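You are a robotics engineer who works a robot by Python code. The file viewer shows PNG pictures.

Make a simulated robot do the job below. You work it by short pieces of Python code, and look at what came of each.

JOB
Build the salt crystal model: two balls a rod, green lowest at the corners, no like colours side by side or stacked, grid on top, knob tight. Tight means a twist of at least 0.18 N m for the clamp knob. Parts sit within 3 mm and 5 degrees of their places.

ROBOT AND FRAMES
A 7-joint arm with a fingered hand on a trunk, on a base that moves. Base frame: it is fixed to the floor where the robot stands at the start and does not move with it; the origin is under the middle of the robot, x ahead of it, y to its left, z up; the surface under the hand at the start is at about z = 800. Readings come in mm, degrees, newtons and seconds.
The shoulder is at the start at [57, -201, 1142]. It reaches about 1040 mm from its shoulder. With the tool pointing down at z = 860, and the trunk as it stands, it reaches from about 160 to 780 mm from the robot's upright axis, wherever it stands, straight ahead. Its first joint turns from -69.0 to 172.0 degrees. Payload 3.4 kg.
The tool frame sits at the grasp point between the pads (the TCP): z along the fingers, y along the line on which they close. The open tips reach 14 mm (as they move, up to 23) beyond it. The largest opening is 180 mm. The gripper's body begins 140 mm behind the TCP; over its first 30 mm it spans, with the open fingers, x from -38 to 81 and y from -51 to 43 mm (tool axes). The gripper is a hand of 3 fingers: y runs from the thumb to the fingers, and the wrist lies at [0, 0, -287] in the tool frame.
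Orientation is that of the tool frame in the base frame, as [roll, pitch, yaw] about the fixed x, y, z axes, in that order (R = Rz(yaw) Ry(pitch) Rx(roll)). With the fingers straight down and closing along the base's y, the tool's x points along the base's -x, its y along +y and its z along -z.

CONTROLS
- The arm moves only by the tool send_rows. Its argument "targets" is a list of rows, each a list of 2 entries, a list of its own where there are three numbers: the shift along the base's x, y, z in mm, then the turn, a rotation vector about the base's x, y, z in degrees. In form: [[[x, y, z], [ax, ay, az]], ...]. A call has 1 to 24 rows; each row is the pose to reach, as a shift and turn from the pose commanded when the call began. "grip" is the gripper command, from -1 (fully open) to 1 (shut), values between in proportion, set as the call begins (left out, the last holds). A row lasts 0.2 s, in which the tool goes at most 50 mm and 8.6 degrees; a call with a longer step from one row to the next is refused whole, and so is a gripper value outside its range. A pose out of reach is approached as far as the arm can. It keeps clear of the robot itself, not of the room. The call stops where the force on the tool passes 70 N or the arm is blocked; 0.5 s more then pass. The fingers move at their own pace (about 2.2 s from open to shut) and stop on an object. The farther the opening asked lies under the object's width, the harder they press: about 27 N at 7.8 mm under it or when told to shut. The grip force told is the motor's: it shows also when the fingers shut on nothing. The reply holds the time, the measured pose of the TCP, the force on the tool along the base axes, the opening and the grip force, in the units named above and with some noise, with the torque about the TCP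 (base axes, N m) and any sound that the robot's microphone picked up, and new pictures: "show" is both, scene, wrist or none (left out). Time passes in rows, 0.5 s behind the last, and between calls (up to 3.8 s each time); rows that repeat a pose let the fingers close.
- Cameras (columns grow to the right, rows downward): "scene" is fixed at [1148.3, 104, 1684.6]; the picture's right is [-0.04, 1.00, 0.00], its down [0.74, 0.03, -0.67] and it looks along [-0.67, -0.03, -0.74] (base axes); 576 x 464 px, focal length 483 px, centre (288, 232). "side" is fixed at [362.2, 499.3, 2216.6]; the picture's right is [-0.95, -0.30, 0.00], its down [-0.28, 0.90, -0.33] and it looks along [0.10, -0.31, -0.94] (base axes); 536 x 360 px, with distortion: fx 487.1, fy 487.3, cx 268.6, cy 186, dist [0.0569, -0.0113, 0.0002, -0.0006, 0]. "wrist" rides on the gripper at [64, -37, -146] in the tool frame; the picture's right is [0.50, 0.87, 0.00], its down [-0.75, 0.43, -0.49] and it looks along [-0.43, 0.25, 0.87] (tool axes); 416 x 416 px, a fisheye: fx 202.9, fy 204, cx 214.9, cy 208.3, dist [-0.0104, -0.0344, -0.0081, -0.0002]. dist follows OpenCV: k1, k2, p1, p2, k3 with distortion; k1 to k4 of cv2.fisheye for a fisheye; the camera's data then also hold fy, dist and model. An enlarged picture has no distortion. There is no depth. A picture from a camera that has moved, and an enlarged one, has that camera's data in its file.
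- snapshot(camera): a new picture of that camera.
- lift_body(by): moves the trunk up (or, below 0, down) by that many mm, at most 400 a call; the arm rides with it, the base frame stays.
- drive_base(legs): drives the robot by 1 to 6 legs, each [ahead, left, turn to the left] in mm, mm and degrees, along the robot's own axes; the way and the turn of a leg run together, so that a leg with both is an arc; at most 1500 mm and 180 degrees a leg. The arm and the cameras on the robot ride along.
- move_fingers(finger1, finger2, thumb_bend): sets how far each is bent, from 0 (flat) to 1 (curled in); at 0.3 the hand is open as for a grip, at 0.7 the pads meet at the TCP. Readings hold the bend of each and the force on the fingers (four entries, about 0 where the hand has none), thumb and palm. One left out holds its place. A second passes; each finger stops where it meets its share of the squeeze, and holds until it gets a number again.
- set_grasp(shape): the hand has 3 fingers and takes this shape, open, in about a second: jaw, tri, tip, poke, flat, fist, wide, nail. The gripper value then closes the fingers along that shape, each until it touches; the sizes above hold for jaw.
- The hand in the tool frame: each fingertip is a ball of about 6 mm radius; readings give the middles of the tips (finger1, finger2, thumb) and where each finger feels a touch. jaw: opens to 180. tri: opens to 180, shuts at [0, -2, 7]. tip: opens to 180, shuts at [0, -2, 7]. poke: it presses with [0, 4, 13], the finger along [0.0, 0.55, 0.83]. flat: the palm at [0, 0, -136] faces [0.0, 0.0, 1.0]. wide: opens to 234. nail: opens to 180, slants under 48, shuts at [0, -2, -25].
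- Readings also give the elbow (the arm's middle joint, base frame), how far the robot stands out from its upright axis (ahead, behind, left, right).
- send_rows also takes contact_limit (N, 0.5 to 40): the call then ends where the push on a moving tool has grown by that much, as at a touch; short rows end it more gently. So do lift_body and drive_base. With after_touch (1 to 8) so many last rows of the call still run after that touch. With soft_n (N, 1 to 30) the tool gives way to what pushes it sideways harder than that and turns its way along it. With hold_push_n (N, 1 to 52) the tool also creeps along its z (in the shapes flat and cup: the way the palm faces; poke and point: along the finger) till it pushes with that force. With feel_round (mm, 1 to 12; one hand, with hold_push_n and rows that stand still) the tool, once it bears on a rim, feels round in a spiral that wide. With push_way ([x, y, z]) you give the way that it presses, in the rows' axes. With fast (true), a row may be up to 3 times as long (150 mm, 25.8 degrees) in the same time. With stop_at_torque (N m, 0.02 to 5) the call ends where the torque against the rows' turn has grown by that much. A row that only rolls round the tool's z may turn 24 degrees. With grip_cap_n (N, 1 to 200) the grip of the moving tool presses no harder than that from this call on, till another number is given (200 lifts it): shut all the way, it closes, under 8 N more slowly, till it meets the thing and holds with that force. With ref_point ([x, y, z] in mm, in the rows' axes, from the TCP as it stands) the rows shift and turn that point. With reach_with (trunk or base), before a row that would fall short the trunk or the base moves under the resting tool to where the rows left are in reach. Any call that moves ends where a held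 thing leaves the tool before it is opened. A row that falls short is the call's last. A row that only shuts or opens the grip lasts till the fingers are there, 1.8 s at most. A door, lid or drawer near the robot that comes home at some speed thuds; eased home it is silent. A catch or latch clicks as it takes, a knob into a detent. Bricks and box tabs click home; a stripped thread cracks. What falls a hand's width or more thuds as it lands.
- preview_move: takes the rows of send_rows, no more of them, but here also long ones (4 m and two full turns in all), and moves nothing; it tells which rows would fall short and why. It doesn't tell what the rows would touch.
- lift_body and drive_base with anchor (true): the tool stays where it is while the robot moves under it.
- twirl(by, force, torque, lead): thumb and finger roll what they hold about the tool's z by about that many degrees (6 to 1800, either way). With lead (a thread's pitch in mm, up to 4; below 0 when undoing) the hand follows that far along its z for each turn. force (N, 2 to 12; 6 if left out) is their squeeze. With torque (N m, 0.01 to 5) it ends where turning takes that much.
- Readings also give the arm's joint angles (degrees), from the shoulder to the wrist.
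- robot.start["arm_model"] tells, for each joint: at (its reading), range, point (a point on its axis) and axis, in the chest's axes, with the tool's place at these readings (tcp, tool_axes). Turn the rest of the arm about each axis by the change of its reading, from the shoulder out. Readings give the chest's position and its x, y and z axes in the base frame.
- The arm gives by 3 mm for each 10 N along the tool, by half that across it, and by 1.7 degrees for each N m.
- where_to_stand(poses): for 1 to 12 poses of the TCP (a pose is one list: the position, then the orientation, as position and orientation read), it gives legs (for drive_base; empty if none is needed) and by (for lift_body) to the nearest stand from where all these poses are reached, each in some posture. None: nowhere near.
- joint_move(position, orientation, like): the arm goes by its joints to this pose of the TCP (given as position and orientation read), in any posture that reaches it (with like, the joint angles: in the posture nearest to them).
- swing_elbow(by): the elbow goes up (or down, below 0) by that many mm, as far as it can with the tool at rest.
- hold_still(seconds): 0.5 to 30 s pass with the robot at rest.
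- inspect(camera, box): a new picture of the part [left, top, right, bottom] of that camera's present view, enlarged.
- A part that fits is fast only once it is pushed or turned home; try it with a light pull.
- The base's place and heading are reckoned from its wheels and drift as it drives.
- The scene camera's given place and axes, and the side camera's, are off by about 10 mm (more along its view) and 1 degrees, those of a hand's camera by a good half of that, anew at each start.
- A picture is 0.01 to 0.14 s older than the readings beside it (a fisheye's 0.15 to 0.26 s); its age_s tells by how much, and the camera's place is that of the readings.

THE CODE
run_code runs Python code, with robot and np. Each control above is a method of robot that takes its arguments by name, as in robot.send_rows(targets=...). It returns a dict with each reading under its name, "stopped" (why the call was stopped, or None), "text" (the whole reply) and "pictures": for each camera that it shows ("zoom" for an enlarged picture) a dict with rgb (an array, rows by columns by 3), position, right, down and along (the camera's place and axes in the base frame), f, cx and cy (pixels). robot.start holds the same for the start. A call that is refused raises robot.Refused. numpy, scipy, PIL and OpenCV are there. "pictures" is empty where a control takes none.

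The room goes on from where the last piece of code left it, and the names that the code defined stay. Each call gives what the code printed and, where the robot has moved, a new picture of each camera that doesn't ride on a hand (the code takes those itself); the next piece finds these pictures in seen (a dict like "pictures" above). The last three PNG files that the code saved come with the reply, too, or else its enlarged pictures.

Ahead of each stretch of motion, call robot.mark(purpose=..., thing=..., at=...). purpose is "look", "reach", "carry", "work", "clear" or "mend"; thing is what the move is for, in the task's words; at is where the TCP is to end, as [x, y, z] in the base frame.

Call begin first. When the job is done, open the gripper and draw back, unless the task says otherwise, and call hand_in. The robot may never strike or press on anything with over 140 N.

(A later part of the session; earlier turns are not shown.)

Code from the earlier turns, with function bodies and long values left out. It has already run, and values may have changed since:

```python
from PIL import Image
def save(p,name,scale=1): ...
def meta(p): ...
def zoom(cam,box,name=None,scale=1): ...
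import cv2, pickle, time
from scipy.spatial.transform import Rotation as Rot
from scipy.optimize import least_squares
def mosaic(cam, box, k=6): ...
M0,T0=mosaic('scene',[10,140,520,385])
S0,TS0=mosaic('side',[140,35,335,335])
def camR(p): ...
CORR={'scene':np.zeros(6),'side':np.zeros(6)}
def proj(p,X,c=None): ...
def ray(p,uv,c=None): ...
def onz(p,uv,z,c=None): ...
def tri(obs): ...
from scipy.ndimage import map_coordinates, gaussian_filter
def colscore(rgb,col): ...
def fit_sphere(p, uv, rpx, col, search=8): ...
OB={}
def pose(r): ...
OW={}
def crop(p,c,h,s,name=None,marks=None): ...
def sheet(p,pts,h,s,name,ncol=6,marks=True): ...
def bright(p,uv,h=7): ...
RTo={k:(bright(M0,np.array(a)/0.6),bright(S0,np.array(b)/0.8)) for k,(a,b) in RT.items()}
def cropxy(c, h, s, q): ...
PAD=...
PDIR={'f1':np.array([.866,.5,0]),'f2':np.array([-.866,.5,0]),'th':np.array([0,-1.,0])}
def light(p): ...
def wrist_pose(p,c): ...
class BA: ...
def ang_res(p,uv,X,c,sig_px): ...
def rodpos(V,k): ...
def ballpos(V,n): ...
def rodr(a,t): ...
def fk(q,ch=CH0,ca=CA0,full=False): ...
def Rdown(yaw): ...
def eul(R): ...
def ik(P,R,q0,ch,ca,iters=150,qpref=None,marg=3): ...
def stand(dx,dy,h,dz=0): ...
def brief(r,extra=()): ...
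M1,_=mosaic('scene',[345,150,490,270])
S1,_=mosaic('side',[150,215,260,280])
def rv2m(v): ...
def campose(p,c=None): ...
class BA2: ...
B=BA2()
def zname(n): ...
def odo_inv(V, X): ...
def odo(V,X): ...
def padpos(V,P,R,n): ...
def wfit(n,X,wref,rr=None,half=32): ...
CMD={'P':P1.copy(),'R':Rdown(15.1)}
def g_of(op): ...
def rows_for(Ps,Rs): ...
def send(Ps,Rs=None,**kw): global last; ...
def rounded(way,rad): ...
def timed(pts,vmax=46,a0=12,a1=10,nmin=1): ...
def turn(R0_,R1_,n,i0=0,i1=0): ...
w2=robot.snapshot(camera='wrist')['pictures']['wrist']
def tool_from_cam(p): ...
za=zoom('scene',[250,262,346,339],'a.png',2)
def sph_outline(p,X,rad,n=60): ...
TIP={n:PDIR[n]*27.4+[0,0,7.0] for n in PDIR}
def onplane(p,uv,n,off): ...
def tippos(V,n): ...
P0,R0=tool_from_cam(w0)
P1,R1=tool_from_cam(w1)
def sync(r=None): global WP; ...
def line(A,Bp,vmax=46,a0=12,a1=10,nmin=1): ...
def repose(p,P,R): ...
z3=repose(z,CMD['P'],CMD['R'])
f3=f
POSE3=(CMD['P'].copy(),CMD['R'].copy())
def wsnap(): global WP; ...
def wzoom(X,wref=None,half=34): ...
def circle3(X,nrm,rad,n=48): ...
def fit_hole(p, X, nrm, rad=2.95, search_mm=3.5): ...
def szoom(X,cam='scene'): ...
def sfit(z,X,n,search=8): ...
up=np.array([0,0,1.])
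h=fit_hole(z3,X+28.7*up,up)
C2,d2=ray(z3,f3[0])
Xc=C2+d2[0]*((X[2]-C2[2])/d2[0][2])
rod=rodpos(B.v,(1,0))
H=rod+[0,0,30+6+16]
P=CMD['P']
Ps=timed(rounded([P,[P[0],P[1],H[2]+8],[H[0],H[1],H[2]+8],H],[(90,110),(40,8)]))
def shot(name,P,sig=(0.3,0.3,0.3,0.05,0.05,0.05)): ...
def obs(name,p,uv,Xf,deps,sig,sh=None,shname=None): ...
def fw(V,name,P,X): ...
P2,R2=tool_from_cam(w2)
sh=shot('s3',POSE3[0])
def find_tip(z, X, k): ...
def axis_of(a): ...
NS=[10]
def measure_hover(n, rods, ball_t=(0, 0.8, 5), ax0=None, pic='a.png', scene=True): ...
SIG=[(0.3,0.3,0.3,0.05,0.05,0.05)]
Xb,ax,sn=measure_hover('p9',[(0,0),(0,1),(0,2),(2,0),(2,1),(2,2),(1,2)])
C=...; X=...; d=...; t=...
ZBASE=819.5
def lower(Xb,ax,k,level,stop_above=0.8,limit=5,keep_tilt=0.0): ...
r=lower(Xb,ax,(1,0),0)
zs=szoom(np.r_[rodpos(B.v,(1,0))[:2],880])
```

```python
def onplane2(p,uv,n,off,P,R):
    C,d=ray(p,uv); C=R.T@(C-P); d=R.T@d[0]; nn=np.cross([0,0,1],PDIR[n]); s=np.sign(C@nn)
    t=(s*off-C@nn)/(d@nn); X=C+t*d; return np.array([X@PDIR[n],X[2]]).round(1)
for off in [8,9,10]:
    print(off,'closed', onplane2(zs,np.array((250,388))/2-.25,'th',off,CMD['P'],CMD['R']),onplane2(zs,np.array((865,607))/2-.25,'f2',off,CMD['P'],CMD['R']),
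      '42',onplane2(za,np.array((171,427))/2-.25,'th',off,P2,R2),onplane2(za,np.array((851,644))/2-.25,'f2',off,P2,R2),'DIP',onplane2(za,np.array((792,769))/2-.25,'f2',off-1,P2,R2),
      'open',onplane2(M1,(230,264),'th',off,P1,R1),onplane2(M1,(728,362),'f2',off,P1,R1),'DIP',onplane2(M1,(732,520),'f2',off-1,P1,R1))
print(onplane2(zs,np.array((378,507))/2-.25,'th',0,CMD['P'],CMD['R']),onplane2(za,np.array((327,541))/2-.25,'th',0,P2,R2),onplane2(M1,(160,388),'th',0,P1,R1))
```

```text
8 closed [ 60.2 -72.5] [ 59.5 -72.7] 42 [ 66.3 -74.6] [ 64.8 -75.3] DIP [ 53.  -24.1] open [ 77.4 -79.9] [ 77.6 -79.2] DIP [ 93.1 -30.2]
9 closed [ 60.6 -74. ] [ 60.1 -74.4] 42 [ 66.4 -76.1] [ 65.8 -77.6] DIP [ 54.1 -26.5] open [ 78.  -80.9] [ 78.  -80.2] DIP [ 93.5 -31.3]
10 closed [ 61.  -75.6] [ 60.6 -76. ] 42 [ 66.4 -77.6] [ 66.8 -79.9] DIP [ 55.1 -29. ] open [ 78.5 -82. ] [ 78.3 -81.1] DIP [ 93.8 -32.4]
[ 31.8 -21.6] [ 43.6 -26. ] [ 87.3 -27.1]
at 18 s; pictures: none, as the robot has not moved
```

```python
def finger_cloud(op):
    t=op/2+6 if op>=30 else op/2+4
    f=lambda v: np.interp(t,[8,15.8,27.4,50,96],v)
    PIP=np.array([f([56,60.5,66,73.5,78]),f([-72,-74,-76.5,-79,-80.5])]); DIP=np.array([f([28,36,47,63,90]),f([-20,-22.5,-26,-29,-29])]); ph=np.radians(f([38,35,31,20,-8]))
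    tip=np.array([t,7.]); a=np.array([np.sin(ph),-np.cos(ph)]); o=np.array([np.cos(ph),np.sin(ph)]); L=[]
    for s in np.linspace(0,1,7): L.append([*(np.array([38,-132])*(1-s)+PIP*s),0,9.5])
    for s in np.linspace(0,1,7): L.append([*(PIP*(1-s)+DIP*s),0,8.5])
    for lat in [-3,3]: L+= [[*PIP,lat,8.5],[*(DIP+o*3),lat*.8,7.5]]
    for s in np.linspace(0,1,5): L.append([*(DIP*(1-s)+tip*s),0,6.3])
    for s in np.linspace(0,20,6):
        for an in np.linspace(0,2*np.pi,14,endpoint=False): L.append([*(tip+a*s+o*(6+9.3*np.cos(an))),9.3*np.sin(an),2.8])
    L=np.array(L); out=[]
    for n,d in PDIR.items():
        nn=np.cross([0,0,1],d); out.append(np.c_[L[:,0,None]*d+L[:,2,None]*nn+L[:,1,None]*np.array([0,0,1]),L[:,3]])
    out.append(np.array([[0,0,-180,45],[64,-37,-158,24],[35,-20,-165,20]]+[[*(d*25+[0,0,-160])[:3],24] for d in PDIR.values()]))
    return np.vstack(out)
def ball_caps(X,n,ax=None):
    ax=up if ax is None else ax
    return [[*X,*X,20 if n[0]=='g' else 13],[*(X-25*ax),*(X+25*ax),6.5]]
def clearance(cl,P,R,caps):
    if len(caps)==0: return 99
    W=P+cl[:,:3]@R.T; caps=np.array(caps,float); A,Bc=caps[:,:3],caps[:,3:6]; D=Bc-A
    V=W[:,None]-A[None]; t=np.clip((V*D).sum(-1)/np.maximum((D*D).sum(-1),1e-9),0,1)
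    return float((np.linalg.norm(V-t[...,None]*D,axis=-1)-caps[None,:,6]-cl[:,3,None]).min())
U9=np.array([-12.216,23.196,14.917]); U9/=np.linalg.norm(U9)
LEFT=[n for n in OB if n!='p9']; PLACED={((1,0),0):'p9'}
def board_caps(left):
    c=[]
    for n in left: c+=ball_caps(ballpos(B.v,n),n,U9 if n=='g9' else None)
    o=np.r_[B.v['pin(2, 0)']]; ey=(B.v['pin(2, 5)']-o)/5; ex=(B.v['pin(0, 0)']-o)/2
    for i in range(3):
        for j in range(6): q=o+i*ex+j*ey; c.append([*q,808,*q,821,2.3])
    return c
def model_caps(placed,skip=None):
    c=[]
    for k in RTo:
        X=rodpos(B.v,k)
        if k!=skip: c.append([X[0],X[1],ZBASE,X[0],X[1],X[2]-2,2.7])
    for (k,l),n in placed.items():
        if k!=skip or True: c+=ball_caps(np.r_[rodpos(B.v,k)[:2],ZBASE+30+60*l],n)
    return c
YAWS=np.arange(0,120,2.)
def pick_clear(n,left,op,yaws=YAWS):
    X=ballpos(B.v,n); caps=[c for c in board_caps([m for m in left if m!=n]) if np.hypot(c[0]-X[0],c[1]-X[1])<130 and np.hypot(c[0]-X[0],c[1]-X[1])>4]; cl=finger_cloud(op)
    return np.array([min(clearance(cl,X+[0,0,6+dz],Rdown(y),caps) for dz in [0,10,20,35]) for y in yaws])
def place_clear(k,l,n,placed,op,yaws=YAWS):
    X=np.r_[rodpos(B.v,k)[:2],ZBASE+30+60*l]; caps=model_caps(placed,k); cl=finger_cloud(op)
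    return np.array([min(clearance(cl,X+[0,0,4.5+dz],Rdown(y),caps) for dz in [0,15,30,60]) for y in yaws])
for n in LEFT:
    if n=='g9': continue
    c=pick_clear(n,LEFT,52 if n[0]=='g' else 48); print(n,ballpos(B.v,n).round(0),'best',YAWS[c.argmax()],c.max().round(1),'>=7:',YAWS[c>=7][[0,-1]] if (c>=7).any() else None,int((c>=7).sum()))
ORDER=[((1,1),0,'g'),((0,1),0,'p'),((2,1),0,'p'),((1,2),0,'p'),((0,2),0,'g'),((2,2),0,'g'),((2,0),0,'g'),((0,0),0,'g'),((1,1),1,'p'),((1,2),1,'g'),((0,1),1,'g'),((2,1),1,'g'),((1,0),1,'g'),((0,2),1,'p'),((2,2),1,'p'),((0,0),1,'p'),((2,0),1,'p')]
pl=dict(PLACED)
for k,l,c_ in ORDER:
    c=place_clear(k,l,c_,pl,50); print(k,l,c_,'best',YAWS[c.argmax()],c.max().round(1),np.round(c[::4]).astype(int)); pl[(k,l)]=c_
```

```text
g1 [ 448. -314.  837.] best 48.0 22.8 >=7: [26. 76.] 26
g2 [ 512. -273.  837.] best 114.0 22.8 >=7: [  0. 118.] 37
g3 [ 568. -203.  837.] best 118.0 11.4 >=7: [  0. 118.] 27
g4 [ 715. -229.  829.] best 94.0 80.3 >=7: [  0. 118.] 60
g5 [ 414. -147.  837.] best 74.0 18.3 >=7: [  0. 118.] 38
g6 [ 504. -141.  837.] best 30.0 7.0 >=7: None 0
g7 [500. -76. 837.] best 94.0 4.4 >=7: None 0
g8 [496. -10. 837.] best 80.0 0.9 >=7: None 0
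p1 [ 453. -205.  837.] best 6.0 9.4 >=7: [ 4. 14.] 6
p2 [ 508. -207.  837.] best 48.0 -3.0 >=7: None 0
p3 [444. -87. 837.] best 28.0 6.1 >=7: None 0
p4 [448. -26. 837.] best 64.0 2.9 >=7: None 0
p5 [386.  32. 837.] best 80.0 22.0 >=7: [  0. 118.] 50
p6 [ 557. -107.  837.] best 30.0 3.9 >=7: None 0
p7 [554.   2. 837.] best 112.0 12.1 >=7: [  0. 118.] 19
p8 [638. -71. 837.] best 92.0 29.7 >=7: [  0. 118.] 46
(1, 1) 0 g best 80.0 2.6 [ -6  -9  -5  -1  -8  -7   1  -2  -9  -5   3  -4 -10  -3  -3]
(0, 1) 0 p best 36.0 12.6 [ -6  -9  -1   6  10   9   6  -2  -9  -5  -9 -13 -14 -13  -9]
(2, 1) 0 p best 96.0 12.6 [ -6  -9  -7 -11 -13 -13 -11  -6  -9  -5   3   7  13   7   2]
(1, 2) 0 p best 66.0 12.6 [-13 -14 -12  -8  -8  -7   1   7  11   8   4  -4 -10  -6 -10]
(0, 2) 0 g best 62.0 9.5 [ -6  -9  -5  -1   5   9   6   7   8   3  -2  -6 -10  -6  -3]
(2, 2) 0 g best 92.0 9.5 [-6 -9 -5 -4 -8 -7 -4  1  6  8  5  7  7  1 -3]
(2, 0) 0 g best 2.0 9.5 [ 9  6  0 -4 -8 -7 -4 -5 -9 -6 -3  2  7  7  6]
(0, 0) 0 g best 32.0 9.5 [  3   9   7   6   9   4  -1  -5  -9  -6  -3  -6 -10  -6  -2]
(1, 1) 1 p best 80.0 3.6 [-2 -3  1  2 -3 -3  2  0 -4 -2  4 -1 -4 -1  3]
(1, 2) 1 g best 66.0 15.6 [-6 -7 -5 -1 -3 -3  2  9 15 11  5 -1 -4 -1 -3]
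(0, 1) 1 g best 38.0 13.0 [-2 -3  1  7 11 13  6  0 -4 -2 -2 -6 -7 -6 -2]
(2, 1) 1 g best 92.0 13.0 [-2 -3  0 -4 -6 -6 -4  0 -4 -2  4 10 12 10  3]
(1, 0) 1 g best 6.0 11.8 [10 11  8  2 -3 -3 -1 -5 -7 -6 -3 -1 -4 -1  5]
(0, 2) 1 p best 50.0 10.1 [-13 -14 -12  -8  -2   3   9   7   1  -4  -9 -13 -14 -13 -10]
(2, 2) 1 p best 80.0 10.1 [-13 -14 -12 -11 -13 -13 -11  -6  -1   4  10   5   0  -6 -10]
(0, 0) 1 p best 20.0 10.1 [ -4   2   7   8   2  -3  -8 -12 -14 -13 -10 -13 -14 -13  -9]
(2, 0) 1 p best 110.0 10.1 [  4  -1  -7 -11 -13 -13 -11 -12 -14 -13 -10  -5   0   6  10]
at 18 s; pictures: none, as the robot has not moved
```

```python
for op in [40,46,50]:
    X=np.r_[rodpos(B.v,(1,1))[:2],ZBASE+30]; caps=model_caps(PLACED,(1,1)); cl=finger_cloud(op)
    print(op,[ (y,[round(clearance(cl,X+[0,0,4.5+dz],Rdown(y),caps),1) for dz in [0,15,25,35,45,60,80]]) for y in [50.7,80.7]])
# pairwise table of clearances: ball n against each other ball, by hand turn
YW=np.arange(0,120,4.); NB=[n for n in LEFT if n!='g9']; TAB={}
for n in NB:
    X=ballpos(B.v,n); cl=finger_cloud(50 if n[0]=='g' else 38)
    for m in LEFT+['pins']:
        if m==n: continue
        caps=[c for c in (board_caps([]) if m=='pins' else ball_caps(ballpos(B.v,m),m,U9 if m=='g9' else None)) if 4<np.hypot(c[0]-X[0],c[1]-X[1])<110]
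        TAB[n,m]=np.array([min(clearance(cl,X+[0,0,6+dz],Rdown(y),caps) for dz in [0,10,22]) for y in YW]) if caps else np.full(len(YW),99.)
def pc(n,left): return np.min([TAB[n,m] for m in list(left)+['pins'] if m!=n],axis=0)
seq='gpppggg'+'9'+'pggggpppp'
beam=[(99,0,[],frozenset(LEFT))]
for c_ in seq:
    nb={}
    for mn,sm,o,left in beam:
        for n in (['g9'] if c_=='9' else [m for m in left if m[0]==c_ and m!='g9']):
            v=99 if n=='g9' else pc(n,left).max(); key=left-{n}; cand=(min(mn,v),sm+min(v,18),o+[n],key)
            if key not in nb or cand[:2]>nb[key][:2]: nb[key]=cand
    beam=sorted(nb.values(),key=lambda x:(-x[0],-x[1]))[:400]
print(beam[0]); left=set(LEFT)
for n in beam[0][2]:
    if n!='g9': c=pc(n,left); print(n,np.round(c[::2]).astype(int))
    left.remove(n)
```

```text
40 [(50.7, [3.3, 3.3, 4.3, 4.3, 4.5, 6.1, 8.2]), (80.7, [3.3, 3.3, 4.4, 4.4, 4.5, 6.1, 8.2])]
46 [(50.7, [3.4, 4.0, 4.3, 4.3, 4.4, 4.8, 6.5]), (80.7, [3.4, 4.0, 4.3, 4.3, 4.4, 4.8, 6.5])]
50 [(50.7, [3.3, 4.1, 4.1, 4.1, 4.1, 4.1, 5.3]), (80.7, [3.3, 4.1, 4.1, 4.1, 4.1, 4.1, 5.3])]
(np.float64(6.755807920104119), np.float64(270.6864391103539), ['g4', 'p8', 'p5', 'p7', 'g2', 'g8', 'g7', 'g9', 'p4', 'g1', 'g5', 'g3', 'g6', 'p2', 'p3', 'p6', 'p1'], frozenset())
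g4 [99 99 99 99 99 99 99 99 99 99 99 99 99 99 99]
p8 [15 12  9  8  8  9 11 14 18 22 26 30 26 22 19]
p5 [ 9  8  7  7  8  9 10 11 14 16 19 17 14 12 10]
p7 [ 9  4 -1 -5 -8 -9 -8 -6 -2  2  4  5  5  7 10]
g2 [20 17 15 14 13  8  3  0 -1  0  4  8 14 19 23]
g8 [ -7  -7  -5  -3  -8 -12 -14 -13  -9  -4   1   7   3  -2  -6]
g7 [-7 -7 -5 -3 -7 -9 -8 -5 -1  0  4  9  3 -2 -6]
p4 [ 0  2  5  5  7 10 13 17 21 19 14  9  5  2  0]
g1 [ 9 13 17 22 27 28 23 18 14 10  6  4  3  3  5]
g5 [15 10  5  2  0  1  4  8 14 19 17 15 14 16 19]
g3 [10  5  0 -4 -6 -5 -2  2  7 10  8  7  7  8 10]
g6 [-3 -3  0  4  9 14 20 19 17 14 12 13  8  3 -1]
p2 [ 3 -1 -5 -6 -6 -4  0  4  9 14 19 22 18 13  8]
p3 [ 6  4  3  3  4  5  8 11 15 19 19 16 15 11  8]
p6 [12 10  9  9 10  8  7  7  8 10 13 17 21 18 15]
p1 [15 11  8  5  3  3  3  4  6  9 12 13 13 15 18]
at 18 s; pictures: none, as the robot has not moved
```

```python
def fl(v): return [round(float(x),1) for x in v]
GOFF=np.array([-0.2,0.5,6.0])
def release(n,op):
    robot.mark(purpose='clear',thing=('green' if n[0]=='g' else 'purple')+' ball',at=fl(CMD['P']))
    r=send([CMD['P']],grip=g_of(op+1.8)); return r
def path_to_pick(G,Rg,zup=990,straight=52):
    P=CMD['P']; top=zup+35
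    way=[P,[P[0],P[1],top],None,G]; d=G[:2]-P[:2]; L=np.linalg.norm(d)
    zc=G[2]+straight+55
    mid=np.r_[P[:2]+d/L*min(170,L*0.45),top]
    pts=rounded([P,[P[0],P[1],top],mid,[G[0],G[1],zc],G],np.array([(35,80),(70,90),(90,55)]))
    Ps=timed(pts,49.3,15,11); i0=sum(1 for q in Ps if q[2]<zup and np.linalg.norm(q[:2]-P[:2])<1); i1=sum(1 for q in Ps if q[2]<G[2]+straight+10)
    return Ps,turn(CMD['R'],Rg,len(Ps),i0+1,i1)
def check_path(Ps,Rs,op,caps,extra=None):
    cl=finger_cloud(op)
    if extra is not None: cl=np.vstack([cl,extra])
    A=np.array([CMD['P']]*2+list(Ps)+[Ps[-1]]*2); RR=[CMD['R']]*2+list(Rs)+[Rs[-1]]*2; out=[]
    t=np.arange(0,len(A)-1,0.25); F=np.array([np.interp(t,np.arange(len(A)),A[:,k]) for k in range(3)]).T
    Fs=gaussian_filter(F,(3,0),mode='nearest')
    for tt,a,b in zip(t,F,Fs): out.append(min(clearance(cl,a,RR[int(round(tt))],caps),clearance(cl,b,RR[int(round(tt))],caps)))
    return np.array(out)
def reach(n,yaw,op):
    X=ballpos(B.v,n); Rg=Rdown(yaw); G=X-Rg@GOFF
    Ps,Rs=path_to_pick(G,Rg)
    c=check_path(Ps,Rs,op,model_caps(PLACED)+board_caps(LEFT)); print('reach',n,'rows',len(Ps),'least room',c.min().round(1),'at',c.argmin()/4-2)
    assert c.min()>2.0
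    robot.mark(purpose='reach',thing=('green' if n[0]=='g' else 'purple')+' ball',at=fl(G))
    for i in range(0,len(Ps),24): r=send(Ps[i:i+24],Rs[i:i+24],grip=g_of(op+1.8)); assert r['stopped'] is None,r['text']
    brief(r); return look_at_pick(n)
def look_at_pick(n,pic='b.png'):
    X=ballpos(B.v,n); wsnap(); z,f=wfit(n,X,WP,half=40); rr=20 if n[0]=='g' else 13
    C,d=ray(z,f[0]); Xm=C+d[0]*((X[2]-C[2])/d[0][2]); T=CMD['R'].T@(Xm-CMD['P'])
    print('  at pick: in tool',T.round(2),'world off',(Xm-X)[:2].round(2),'range err',round((rr+.05)/np.sin(f[1])-np.linalg.norm(Xm-C),2),'n',f[2])
    NS[0]+=1; sh=shot(f's{NS[0]}',CMD['P'],SIG[0]); obs(f'{n}pick',z,f[0],lambda V:ballpos(V,n),[n,zname(n)],0.8,sh)
    crop(z,f[0],208,1,pic,marks=sph_outline(z,Xm,rr,40)); return T
def close(n,cap=10):
    r=send([CMD['P']],grip=1,grip_cap_n=cap); print('  closed',r['opening'],r['finger forces'],r['fingertips']); return r
def carry(n,k,l,yaw):
    rod=rodpos(B.v,k); P=CMD['P']; H=rod+[0,0,30+4+14]; H[:2]-=(Rdown(yaw)@np.array([-0.3,0.7,0]))[:2]
    top=max(H[2]+8,1008); d=H[:2]-P[:2]; L=np.linalg.norm(d); zc=P[2]+60+50
    mid=np.r_[H[:2]-d/L*min(190,L*0.5),top]
    pts=rounded([P,[P[0],P[1],zc],mid,[H[0],H[1],top],H],np.array([(55,80),(80,70),(40,8)]))
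    Ps=timed(pts,49.3,13,10); Rs=turn(CMD['R'],Rdown(yaw),len(Ps),3,2); rr=20 if n[0]=='g' else 13
    left=[m for m in LEFT if m!=n]; caps=[c for c in model_caps(PLACED)+board_caps(left) if np.hypot(c[0]-P[0],c[1]-P[1])>4]
    c=check_path(Ps,Rs,2*rr-3,caps,np.array([[0,0,4,rr],[0,0,28,6.5],[0,0,20,6.5]])); print('carry rows',len(Ps),'least room',c.min().round(1),'at',c.argmin()/4-2)
    assert c.min()>3
    robot.mark(purpose='carry',thing=('green' if n[0]=='g' else 'purple')+' ball',at=fl([rod[0],rod[1],ZBASE+35+60*l]))
    for i in range(0,len(Ps),24): r=send(Ps[i:i+24],Rs[i:i+24]); assert r['stopped'] is None,r['text']
    brief(r); LEFT.remove(n); return r
r=release('p9',38); brief(r)
T=reach('g4',20.7,52)
```

```text
t=19.5 | position=[627.2, 317.4, 853.7] | orientation=[178.6, 0.1, -174.3] | contact_force=[0.1, -0.1, 0.6] | wrist_torque=[0.01, 0.0, 0.02] | opening=40.4 | finger_force=0.1 | joint angles=[102.0, 33.2, -96.7, 80.8, -85.2, 85.4, 146.6] | stopped= None
reach g4 rows 20 least room 5.3 at 19.5
t=24.0 | position=[714.5, -231.2, 834.9] | orientation=[179.9, 0.1, -159.6] | contact_force=[-1.2, 0.6, -0.3] | wrist_torque=[0.02, 0.02, 0.02] | opening=55.6 | finger_force=0.0 | joint angles=[99.0, 70.9, -96.5, 51.1, -86.8, 86.6, 64.7] | stopped= None
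  at pick: in tool [0.76 0.69 6.  ] world off [-0.96 -0.16] range err 1.74 n 69
at 24 s; pictures: scene, side, b.png
```

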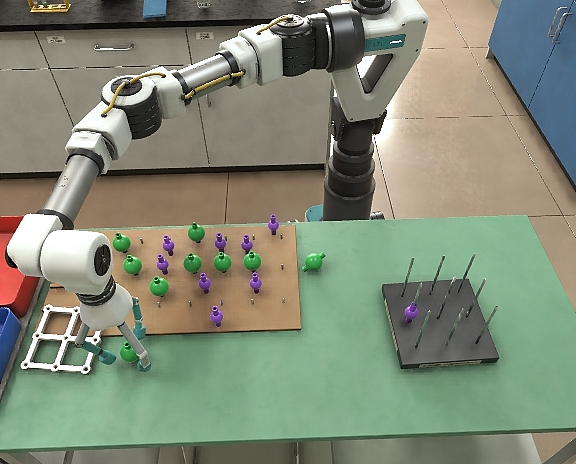

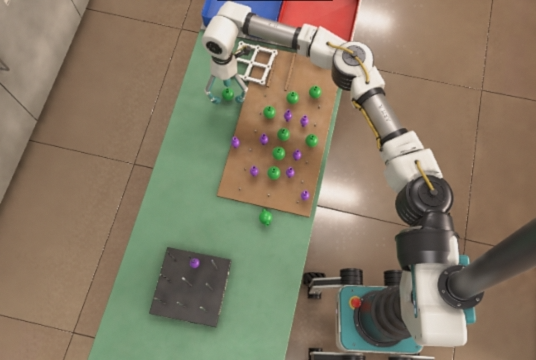

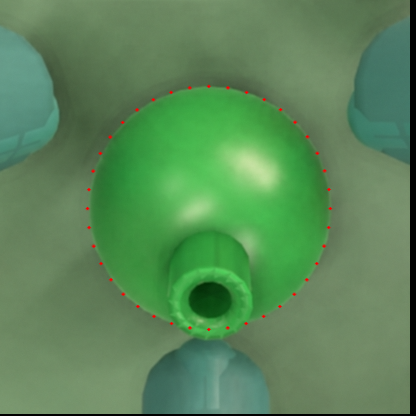

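```python
B.var('reff',[19.9,13.03],0.15)
def measure_hover(n,rods=None,ball_t=(0,0.8,4.2),ax0=None,pic='a.png',scene=True,target=None):
    # joint fit of the hand's true pose, the held ball's middle and its axis
    NS[0]+=1; sn=f's{NS[0]}'; wsnap(); P,R=CMD['P'].copy(),CMD['R'].copy(); sh=shot(sn,P,SIG[0]); ims=[]
    rr=20 if n[0]=='g' else 13; ci=0 if n[0]=='g' else 1; X=P+R@np.array(ball_t,float); bn='b'+sn; an='a'+sn
    cl=finger_cloud(2*rr-3)[:-6]; Wc=np.vstack([np.c_[P+cl[:,:3]@R.T,cl[:,3]],[[*X,rr],[*(X+25*up),7],[*(X-25*up),7]]]); C=campose(WP)[1]
    def seen_from(C,Y,W,m=2.5):
        d=Y-C; L=np.linalg.norm(d); d=d/L; t=np.clip((W[:,:3]-C)@d,0,L); return (np.linalg.norm(W[:,:3]-C-t[:,None]*d,axis=1)-W[:,3]).min()>m
    for k in (rods or RTo):
        Y=rodpos(B.v,k)
        if k==(1,1) or not seen_from(C,Y,Wc) or np.linalg.norm(proj(WP,Y)-[215,208])>150: continue
        z=wzoom(Y,WP,25); t=find_tip(z,Y,k)
        if t is None: continue
        el=np.degrees(np.arccos((C-Y)[2]/np.linalg.norm(C-Y)))
        obs(f'rod{k}{sn}',z,t[0],lambda V,k=k:rodpos(V,k),['rods'],(0.1 if el<27 else 0.3)*t[1]+0.2,sh); ims.append(crop(z,t[0],30,3,marks=[t[0]]))
    ax0=up if ax0 is None else ax0; Ra=Rot.align_vectors([ax0],[up])[0].as_matrix()
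    B.var(bn,X,[2,2,3]); B.var(an,[0,0],10)
    z,f=wfit(n,X,WP,half=40); Xw=C+ray(z,f[0])[1][0]*B.v['reff'][ci]/np.sin(f[1])
    obs('c'+sn,z,f[0],lambda V:V[bn],[bn],0.7,sh); zl=light(z)
    B.add('r'+sn,[bn,sn,'wrist','reff'],lambda V:(np.linalg.norm(sh(V,V[bn])-campose(zl,V['wrist'])[1])-V['reff'][ci]/np.sin(f[1]))/0.8)
    h=fit_hole(z,Xw+28.9*ax0,ax0); obs('h'+sn,z,h[0],lambda V:V[bn]+28.9*Ra@axis_of(V[an]),[bn,an],1.0,sh)
    big=[cv2.resize(crop(z,f[0],208,1,marks=np.vstack([sph_outline(z,Xw,rr,40),h[0]])),(450,450))]
    info=f'wrist n={f[2]} bore={h[1]:.2f}'
    if scene:
        zs=szoom(X); Cs=campose(zs)[1]; Wf=Wc[:-3]
        try:
            fs=sfit(zs,Xw,n,5); info+=f' scene n={fs[2]}'
            if fs[2]>35 and abs(np.sin(fs[1])*np.linalg.norm(Xw-Cs)-rr+.1)<0.45: obs('cs'+sn,zs,fs[0],lambda V:V[bn],[bn],0.5); info+=' used'
        except Exception as e: info+=' scene ball hidden'
        if seen_from(Cs,Xw+30*ax0,Wf,1.5):
            hs=fit_hole(zs,Xw+28.9*ax0,ax0); info+=f' bore={hs[1]:.2f} q={hs[2]:.2f}'
            if hs[2]>0.3 and abs(hs[1]-3.05)<0.3: obs('hs'+sn,zs,hs[0],lambda V:V[bn]+28.9*Ra@axis_of(V[an]),[bn,an],0.4)
    B.solve(iters=4); Xb=B.v[bn]; ax=Ra@axis_of(B.v[an])
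    if scene: big.append(crop(zs,proj(zs,Xb-5*up),150,1.5,marks=np.vstack([sph_outline(zs,Xb,rr,30),proj(zs,circle3(Xb-30*ax,ax,6,14)),proj(zs,circle3(Xb+30*ax,ax,6,14))]+[proj(zs,rodpos(B.v,k)) for k in RTo])))
    top=np.hstack(big); out=np.zeros((630,max(top.shape[1],180*len(ims)),3),np.uint8); out[:450,:top.shape[1]]=top
    if ims: out[450:,:180*len(ims)]=np.hstack(ims)
    Image.fromarray(out).save(pic)
    print(info,'| rods',len(ims),'| hand err',B.v[sn].round(2),'| ball in tool',(R.T@(sh(B.v,Xb)-P)).round(2),'| tilt',np.degrees(ax[:2]).round(2))
    if target is not None: print('  bore - rod',(Xb-30*ax-rodpos(B.v,target)).round(2),'middle - rod',(Xb-rodpos(B.v,target))[:2].round(2))
    return Xb.copy(),ax,sn
del B.f['rs11']
close('g4'); carry('g4',(1,1),0,20.7)
Xb,ax,sn=measure_hover('g4',target=(1,1)); B.show('rods','reff','wrist','crot')
```

```text
closed 36.5 [8.3, 8.0, 0.0, 0.0, 8.1, 0.0] [[19.8, 11.7, 7.1], [-19.3, 11.5, 7.0], [-0.1, -23.9, 5.8]]
carry rows 19 least room 12.8 at 18.0
t=29.8 | position=[622.4, 378.6, 1012.9] | orientation=[-179.9, -0.2, -159.4] | contact_force=[-0.1, 0.6, -0.1] | wrist_torque=[-0.01, -0.01, -0.02] | opening=36.8 | finger_force=9.9 | joint angles=[112.7, 22.0, -90.9, 68.7, -78.7, 99.7, 131.9] | stopped= None
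cost 116.3 n 306 it 3
wrist n=60 bore=3.05 scene n=57 used bore=3.02 q=1.50 | rods 7 | hand err [ 0.26  0.23  0.31 -0.03 -0.01  0.02] | ball in tool [ 0.31 -0.04  4.72] | tilt [-0.36  0.63]
  bore - rod [ 0.18 -0.77 13.9 ] middle - rod [-0.01 -0.44]
rods [622.11 378.52   5.65  59.95 951.31 962.67] +- [0.25 0.24 0.05 0.06 0.41 0.45]
reff [19.86 13.03] +- [0.08 0.15]
wrist [ 1.63 -2.46 -0.21  0.05  0.62 -0.22] +- [0.26 0.28 0.41 0.08 0.08 0.07]
crot [-0.1  -0.08 -0.03] +- [0.09 0.11 0.08]
at 30 s; pictures: scene, side, a.png
```

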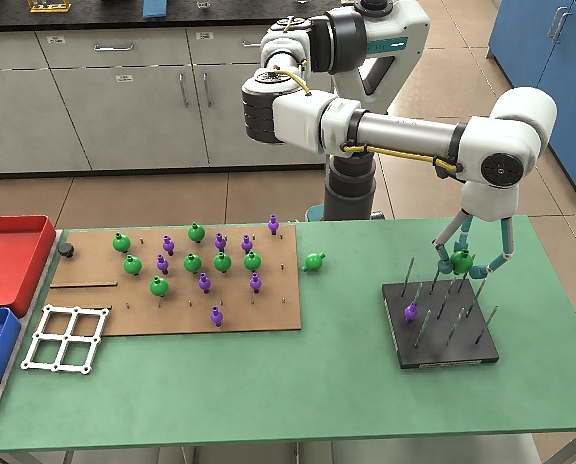

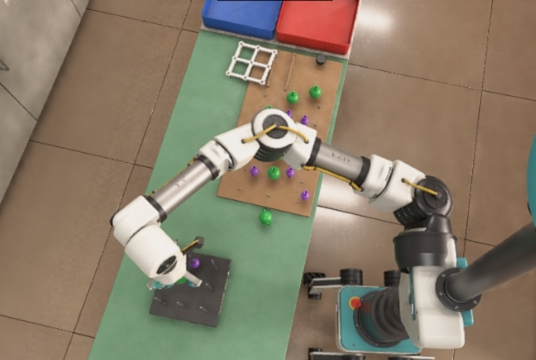

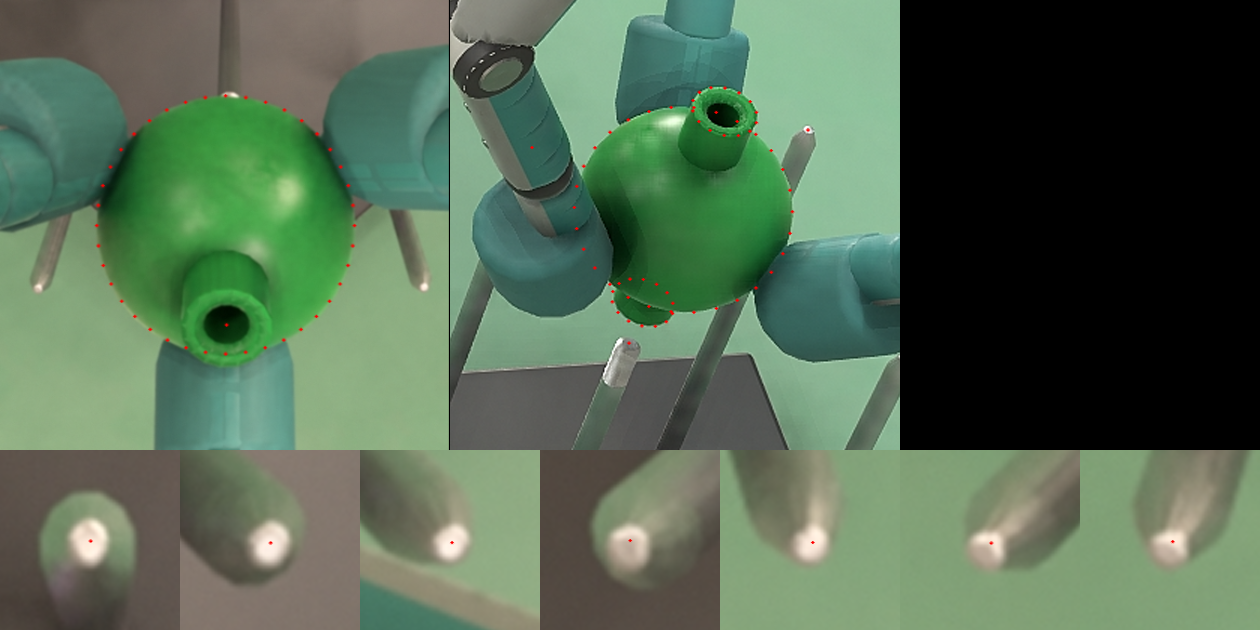

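```python
r=lower(Xb,ax,(1,1),0,keep_tilt=0.5)
zs=szoom(np.r_[rodpos(B.v,(1,1))[:2],890]); save(zs,'a.png',1.6)
wsnap(); z=zoom('wrist',[70,60,360,350],'b.png',2)
```

```text
t=36.6 | position=[622.0, 379.0, 855.2] | orientation=[-179.9, -0.1, -159.3] | contact_force=[0.0, 0.7, -0.3] | wrist_torque=[-0.02, 0.0, 0.0] | opening=37.0 | finger_force=9.8 | joint angles=[100.8, 24.0, -95.7, 74.1, -85.9, 86.9, 134.2] | stopped= None
at 37 s; pictures: scene, side, a.png, b.png
```

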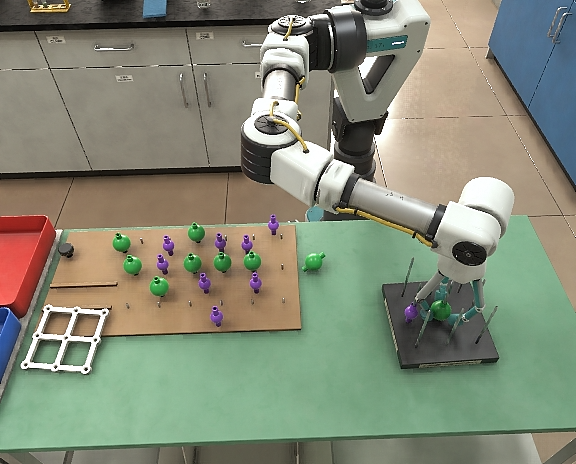

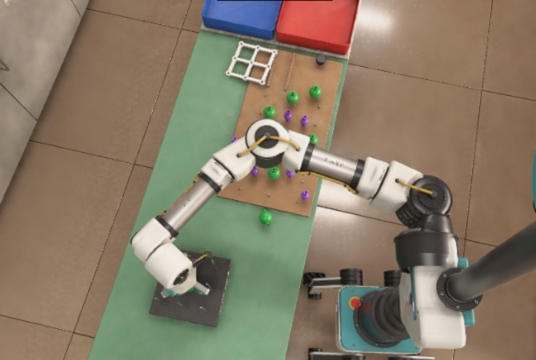

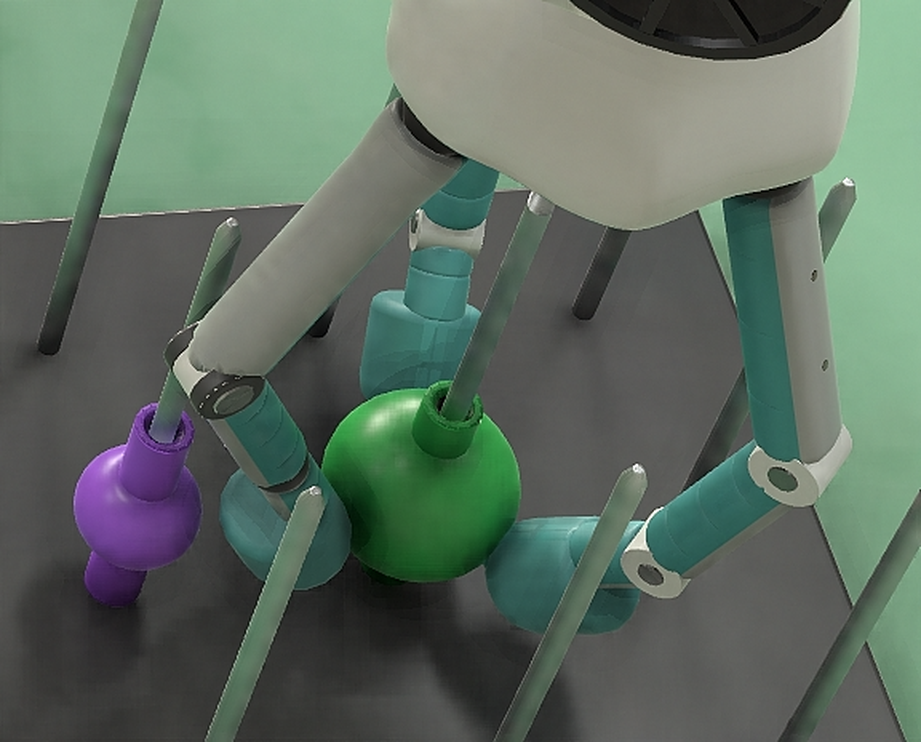

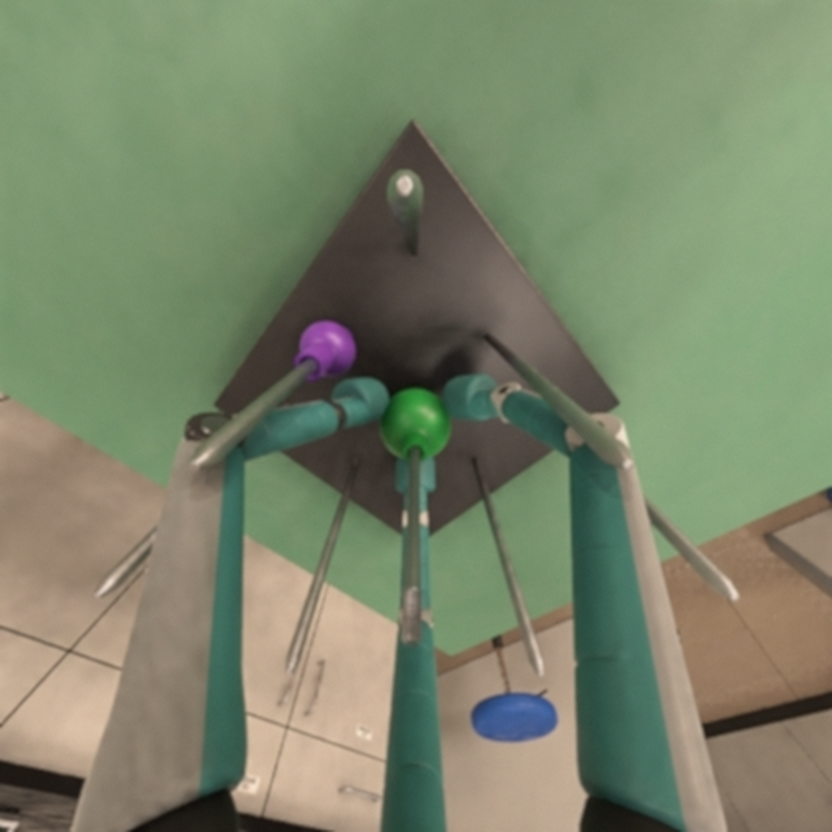

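```python
OPEN=[None]
def release(n,op,k,l):
    robot.mark(purpose='clear',thing=('green' if n[0]=='g' else 'purple')+' ball',at=fl(CMD['P']))
    r=send([CMD['P']],grip=g_of(op-1)); OPEN[0]=op; PLACED[(k,l)]=n; print('released',n,k,l,r['opening'],r['contact_force'],r['finger forces']); return r
def best_yaw(n,op,want,need=9.5):
    ys=np.arange(0,120,2.); c=pick_clear(n,LEFT,op,ys); ok=ys[c>=min(need,c.max()-0.4)]
    cand=np.r_[ok-120,ok,ok+120]; cand=cand[(cand>-5)&(cand<135)]; y=cand[np.argmin(abs(cand-want))]
    print('pick yaw',n,y,'room',c[int(round((y%120)/2))%60].round(1)); return y
def reach(n,yaw,op):
    X=ballpos(B.v,n); Rg=Rdown(yaw); G=X-Rg@GOFF
    Ps,Rs=path_to_pick(G,Rg)
    c=check_path(Ps,Rs,op,[q for q in model_caps(PLACED)+board_caps(LEFT) if min(np.hypot(q[0]-G[0],q[1]-G[1]),np.hypot(q[0]-CMD['P'][0],q[1]-CMD['P'][1]))>4]); print('reach',n,'rows',len(Ps),'least room',c.min().round(1),'at',c.argmin()/4-2)
    assert c.min()>2.0
    robot.mark(purpose='reach',thing=('green' if n[0]=='g' else 'purple')+' ball',at=fl(G))
    kw={} if op==OPEN[0] else {'grip':g_of(op-1)}
    for i in range(0,len(Ps),24): r=send(Ps[i:i+24],Rs[i:i+24],**kw); assert r['stopped'] is None,r['text']
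    brief(r); return look_at_pick(n)
def look_at_pick(n,pic='b.png'):
    X=ballpos(B.v,n); wsnap(); z,f=wfit(n,X,WP,half=40); rr=20 if n[0]=='g' else 13; ci=0 if n[0]=='g' else 1
    C,d=ray(z,f[0]); Xm=C+d[0]*((X[2]-C[2])/d[0][2]); T=CMD['R'].T@(Xm-CMD['P'])
    print('  at pick: in tool',T.round(2),'world off',(Xm-X)[:2].round(2),'range err',round(B.v['reff'][ci]/np.sin(f[1])-np.linalg.norm(Xm-C),2),'n',f[2])
    NS[0]+=1; sn=f's{NS[0]}'; sh=shot(sn,CMD['P'],SIG[0]); obs(f'{n}pick',z,f[0],lambda V:ballpos(V,n),[n,zname(n)],0.8,sh); zl=light(z)
    B.add('r'+sn,[n,zname(n),sn,'wrist','reff'],lambda V:(np.linalg.norm(sh(V,ballpos(V,n))-campose(zl,V['wrist'])[1])-V['reff'][ci]/np.sin(f[1]))/0.8)
    crop(z,f[0],208,1,pic,marks=sph_outline(z,Xm,rr,40)); return T
GOFF=np.array([0,0.3,6.0])
def fetch(n,op,k,l,yaw):
    y=best_yaw(n,op,yaw); T=reach(n,y,op)
    assert np.linalg.norm((T-GOFF)[:2])<1.5,'off centre'
    close(n); carry(n,k,l,yaw)
    return measure_hover(n,target=k)
release('g4',46,(1,1),0)
Xb,ax,sn=fetch('p8',46,(0,1),0,35.7)
```

```text
released g4 (1, 1) 0 44.4 [-0.5, -0.8, 0.1] [0.0, 0.1, 0.1, 0.1, 0.0, 0.0]
pick yaw p8 50.0 room 9.9
reach p8 rows 18 least room -1.1 at -2.0
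Traceback (most recent call last):
  File "code35", line 33, in <module>
    Xb,ax,sn=fetch('p8',46,(0,1),0,35.7)
             ~~~~~^^^^^^^^^^^^^^^^^^^^^^
  File "code35", line 28, in fetch
    y=best_yaw(n,op,yaw); T=reach(n,y,op)
                            ~~~~~^^^^^^^^
  File "code35", line 14, in reach
    assert c.min()>2.0
           ^^^^^^^^^^^
AssertionError
at 38 s; pictures: scene, side
```

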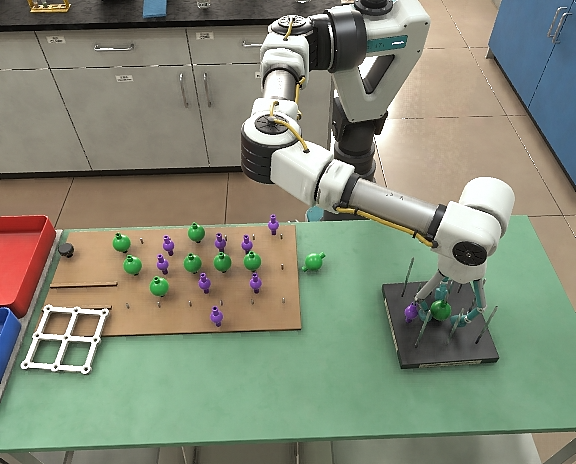

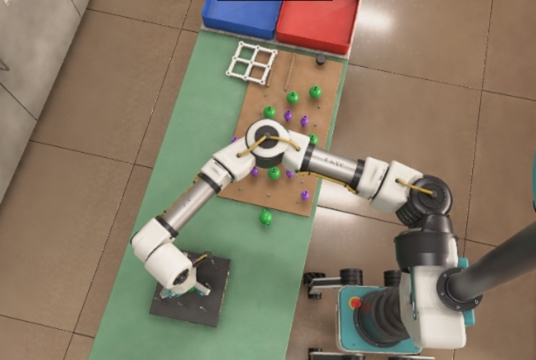

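```python
cl=finger_cloud(46); caps=model_caps(PLACED)+board_caps(LEFT)
res=sorted([(round(clearance(cl,CMD['P'],CMD['R'],[q]),1),np.round(q,0).tolist()) for q in caps])[:6]
for x in res: print(x)
print(CMD)
q=res[0][1]; d=[clearance(cl[i:i+1],CMD['P'],CMD['R'],[q]) for i in range(len(cl))]; print(cl[np.argmin(d)])
```

```text
(-1.1, [628.0, 319.0, 850.0, 628.0, 319.0, 850.0, 13.0])
(1.6, [628.0, 319.0, 824.0, 628.0, 319.0, 874.0, 6.0])
(2.7, [622.0, 379.0, 850.0, 622.0, 379.0, 850.0, 20.0])
(2.9, [562.0, 373.0, 820.0, 562.0, 373.0, 949.0, 3.0])
(3.4, [628.0, 319.0, 820.0, 628.0, 319.0, 949.0, 3.0])
(6.2, [676.0, 444.0, 820.0, 676.0, 444.0, 949.0, 3.0])
{'P': array([622.12267942, 378.42612033, 854.71667759]), 'R': array([[-9.35443411e-01, -3.53471026e-01, -1.96431935e-03],
       [-3.53475921e-01,  9.35437397e-01,  3.41329929e-03],
       [ 6.30995378e-04,  3.88728793e-03, -9.99992245e-01]])}
[  7.27103279 -47.24835144  -0.88677462   2.8       ]
at 38 s; pictures: none, as the robot has not moved
```

```python
def reach(n,yaw,op):
    X=ballpos(B.v,n); Rg=Rdown(yaw); G=X-Rg@GOFF
    Ps,Rs=path_to_pick(G,Rg)
    c=check_path(Ps,Rs,op,[q for q in model_caps(PLACED)+board_caps(LEFT) if min(np.hypot(q[0]-G[0],q[1]-G[1]),np.hypot(q[0]-CMD['P'][0],q[1]-CMD['P'][1]))>4]); print('reach',n,'rows',len(Ps),'least room',c.min().round(1),'at',c.argmin()/4-2)
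    assert c.min()>min(2.0,c[0]-0.2)
    robot.mark(purpose='reach',thing=('green' if n[0]=='g' else 'purple')+' ball',at=fl(G))
    kw={} if op==OPEN[0] else {'grip':g_of(op-1)}
    for i in range(0,len(Ps),24): r=send(Ps[i:i+24],Rs[i:i+24],**kw); assert r['stopped'] is None,r['text']
    brief(r); return look_at_pick(n)
zs=szoom(np.r_[rodpos(B.v,(1,0))[:2],860]); crop(zs,proj(zs,np.r_[rodpos(B.v,(1,0))[:2]+[0,20],855]),110,4,'c.png')
Xb,ax,sn=fetch('p8',46,(0,1),0,35.7)
```

```text
pick yaw p8 50.0 room 9.9
reach p8 rows 18 least room -1.1 at -2.0
t=41.9 | position=[638.4, -71.2, 844.6] | orientation=[-180.0, -0.2, -130.1] | contact_force=[-0.4, 0.2, 0.2] | wrist_torque=[0.0, 0.0, 0.0] | opening=44.4 | finger_force=0.0 | joint angles=[102.2, 76.0, -96.7, 86.4, -89.2, 88.2, 65.3] | stopped= None
  at pick: in tool [ 0.23 -0.08  6.  ] world off [ 0.14 -0.42] range err 2.66 n 77
  closed 22.4 [8.7, 8.7, 0.1, 0.1, 9.0, 0.1] [[15.1, 9.9, 6.2], [-13.8, 9.5, 6.4], [0.3, -14.3, 6.2]]
carry rows 16 least room 12.8 at 15.0
t=47.4 | position=[561.2, 371.7, 1000.6] | orientation=[179.9, -0.1, -144.5] | contact_force=[0.6, -0.7, 0.1] | wrist_torque=[-0.01, 0.02, 0.0] | opening=22.1 | finger_force=10.4 | joint angles=[111.6, 26.0, -90.2, 82.6, -77.8, 97.8, 126.9] | stopped= None
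cost 128.3 n 330 it 3
wrist n=51 bore=3.02 scene n=48 used bore=2.96 q=1.42 | rods 6 | hand err [-0.16 -0.16 -0.28  0.02  0.01 -0.03] | ball in tool [0.18 2.6  4.58] | tilt [-1.83  1.56]
  bore - rod [-0.77  0.17 13.08] middle - rod [-1.73  0.98]
at 47 s; pictures: scene, side, c.png, b.png, a.png
```

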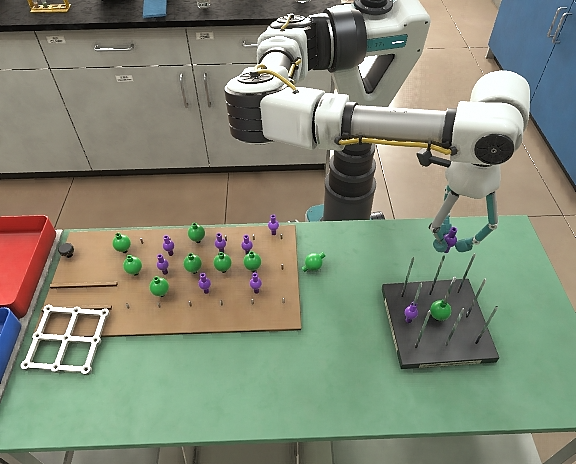

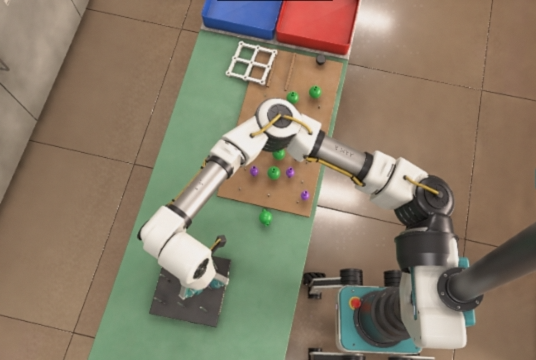

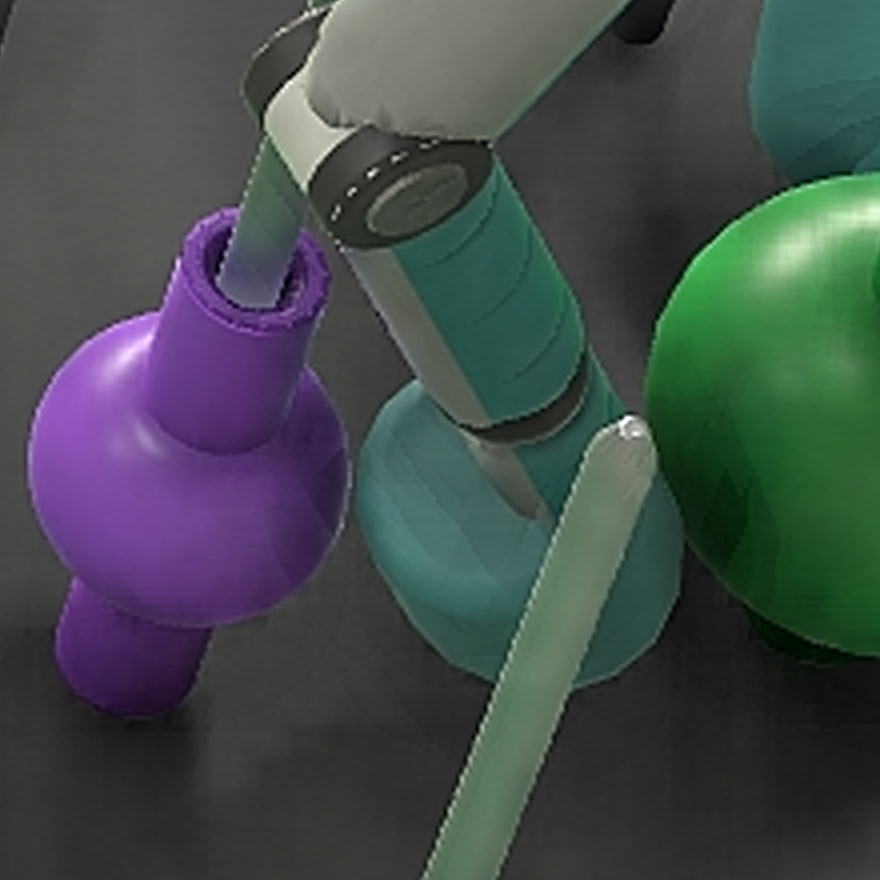

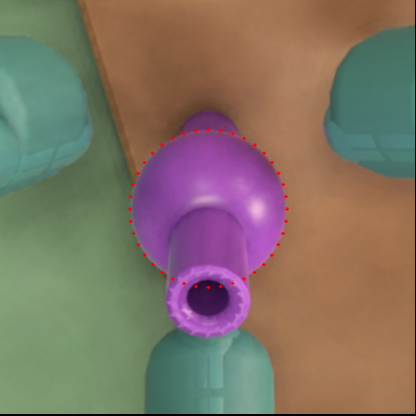

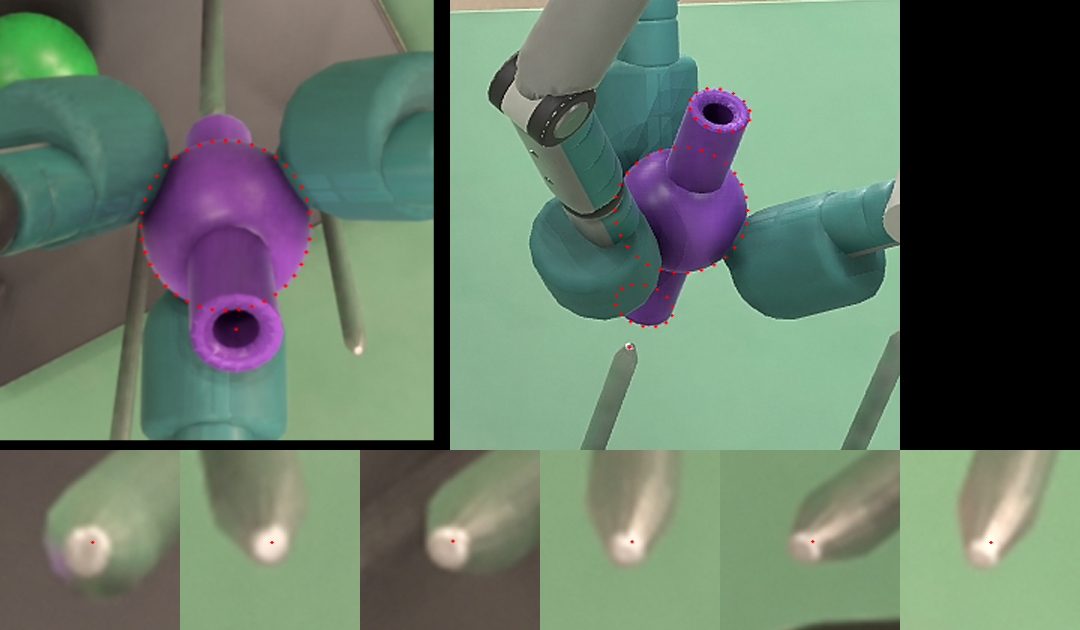

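```python
def lower(Xb,ax,k,level,stop_above=0.8,limit=5,keep_tilt=0.3,op=50,need=2):
    rod=rodpos(B.v,k); P,R=CMD['P'].copy(),CMD['R'].copy()
    rv=np.cross(ax,up); rv=rv/max(np.linalg.norm(rv),1e-9)*max(0,np.arccos(np.clip(ax@up,-1,1))-np.radians(keep_tilt)); dR=rv2m(rv)
    off=dR@(P-Xb); zs_=ZBASE+30+60*level+stop_above
    z1=min(Xb[2]-2,rod[2]+30+7); zs=np.r_[z1,np.linspace(z1,zs_,int(np.ceil((z1-zs_)/20))+1)[1:]]
    Ps=[np.array([rod[0],rod[1],z])+off for z in zs]
    caps=model_caps(PLACED,k); c=[min(clearance(finger_cloud(o),q,dR@R,caps) for q in Ps) for o in (op,26)]; print('lower: room',np.round(c,1)); assert min(c)>need
    r=send(Ps,[dR@R]*len(Ps),contact_limit=limit); brief(r); assert r['stopped'] is None,r['text']
    return r
r=lower(Xb,ax,(0,1),0,op=38)
release('p8',38,(0,1),0)
Xb,ax,sn=fetch('p5',38,(1,2),0,65.7)
```

```text
lower: room [10.1 12.4]
t=53.6 | position=[564.4, 370.9, 855.8] | orientation=[178.2, -0.5, -144.5] | contact_force=[-1.1, -0.4, 0.6] | wrist_torque=[-0.03, 0.0, 0.01] | opening=22.1 | finger_force=9.9 | joint angles=[100.0, 28.0, -94.4, 86.0, -85.7, 86.5, 127.1] | stopped= None
released p8 (0, 1) 0 37.7 [-0.2, 0.0, 0.7] [0.0, 0.0, 0.0, 0.1, 0.0, 0.0]
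pick yaw p5 66.0 room 14.0
reach p5 rows 17 least room 10.1 at -2.0
t=58.8 | position=[384.3, 32.5, 842.6] | orientation=[-180.0, 0.1, -114.1] | contact_force=[0.0, -0.1, -0.2] | wrist_torque=[0.01, 0.02, 0.01] | opening=37.7 | finger_force=0.1 | joint angles=[94.9, 90.3, -89.6, 136.6, -91.6, 88.9, 85.4] | stopped= None
  at pick: in tool [ 0.21 -1.51  6.  ] world off [ 1.57 -0.93] range err 1.42 n 73
Traceback (most recent call last):
  File "code38", line 13, in <module>
    Xb,ax,sn=fetch('p5',38,(1,2),0,65.7)
             ~~~~~^^^^^^^^^^^^^^^^^^^^^^
  File "code35", line 29, in fetch
    assert np.linalg.norm((T-GOFF)[:2])<1.5,'off centre'
           ^^^^^^^^^^^^^^^^^^^^^^^^^^^^^^^^
AssertionError: off centre
at 59 s; pictures: scene, side, b.png
```

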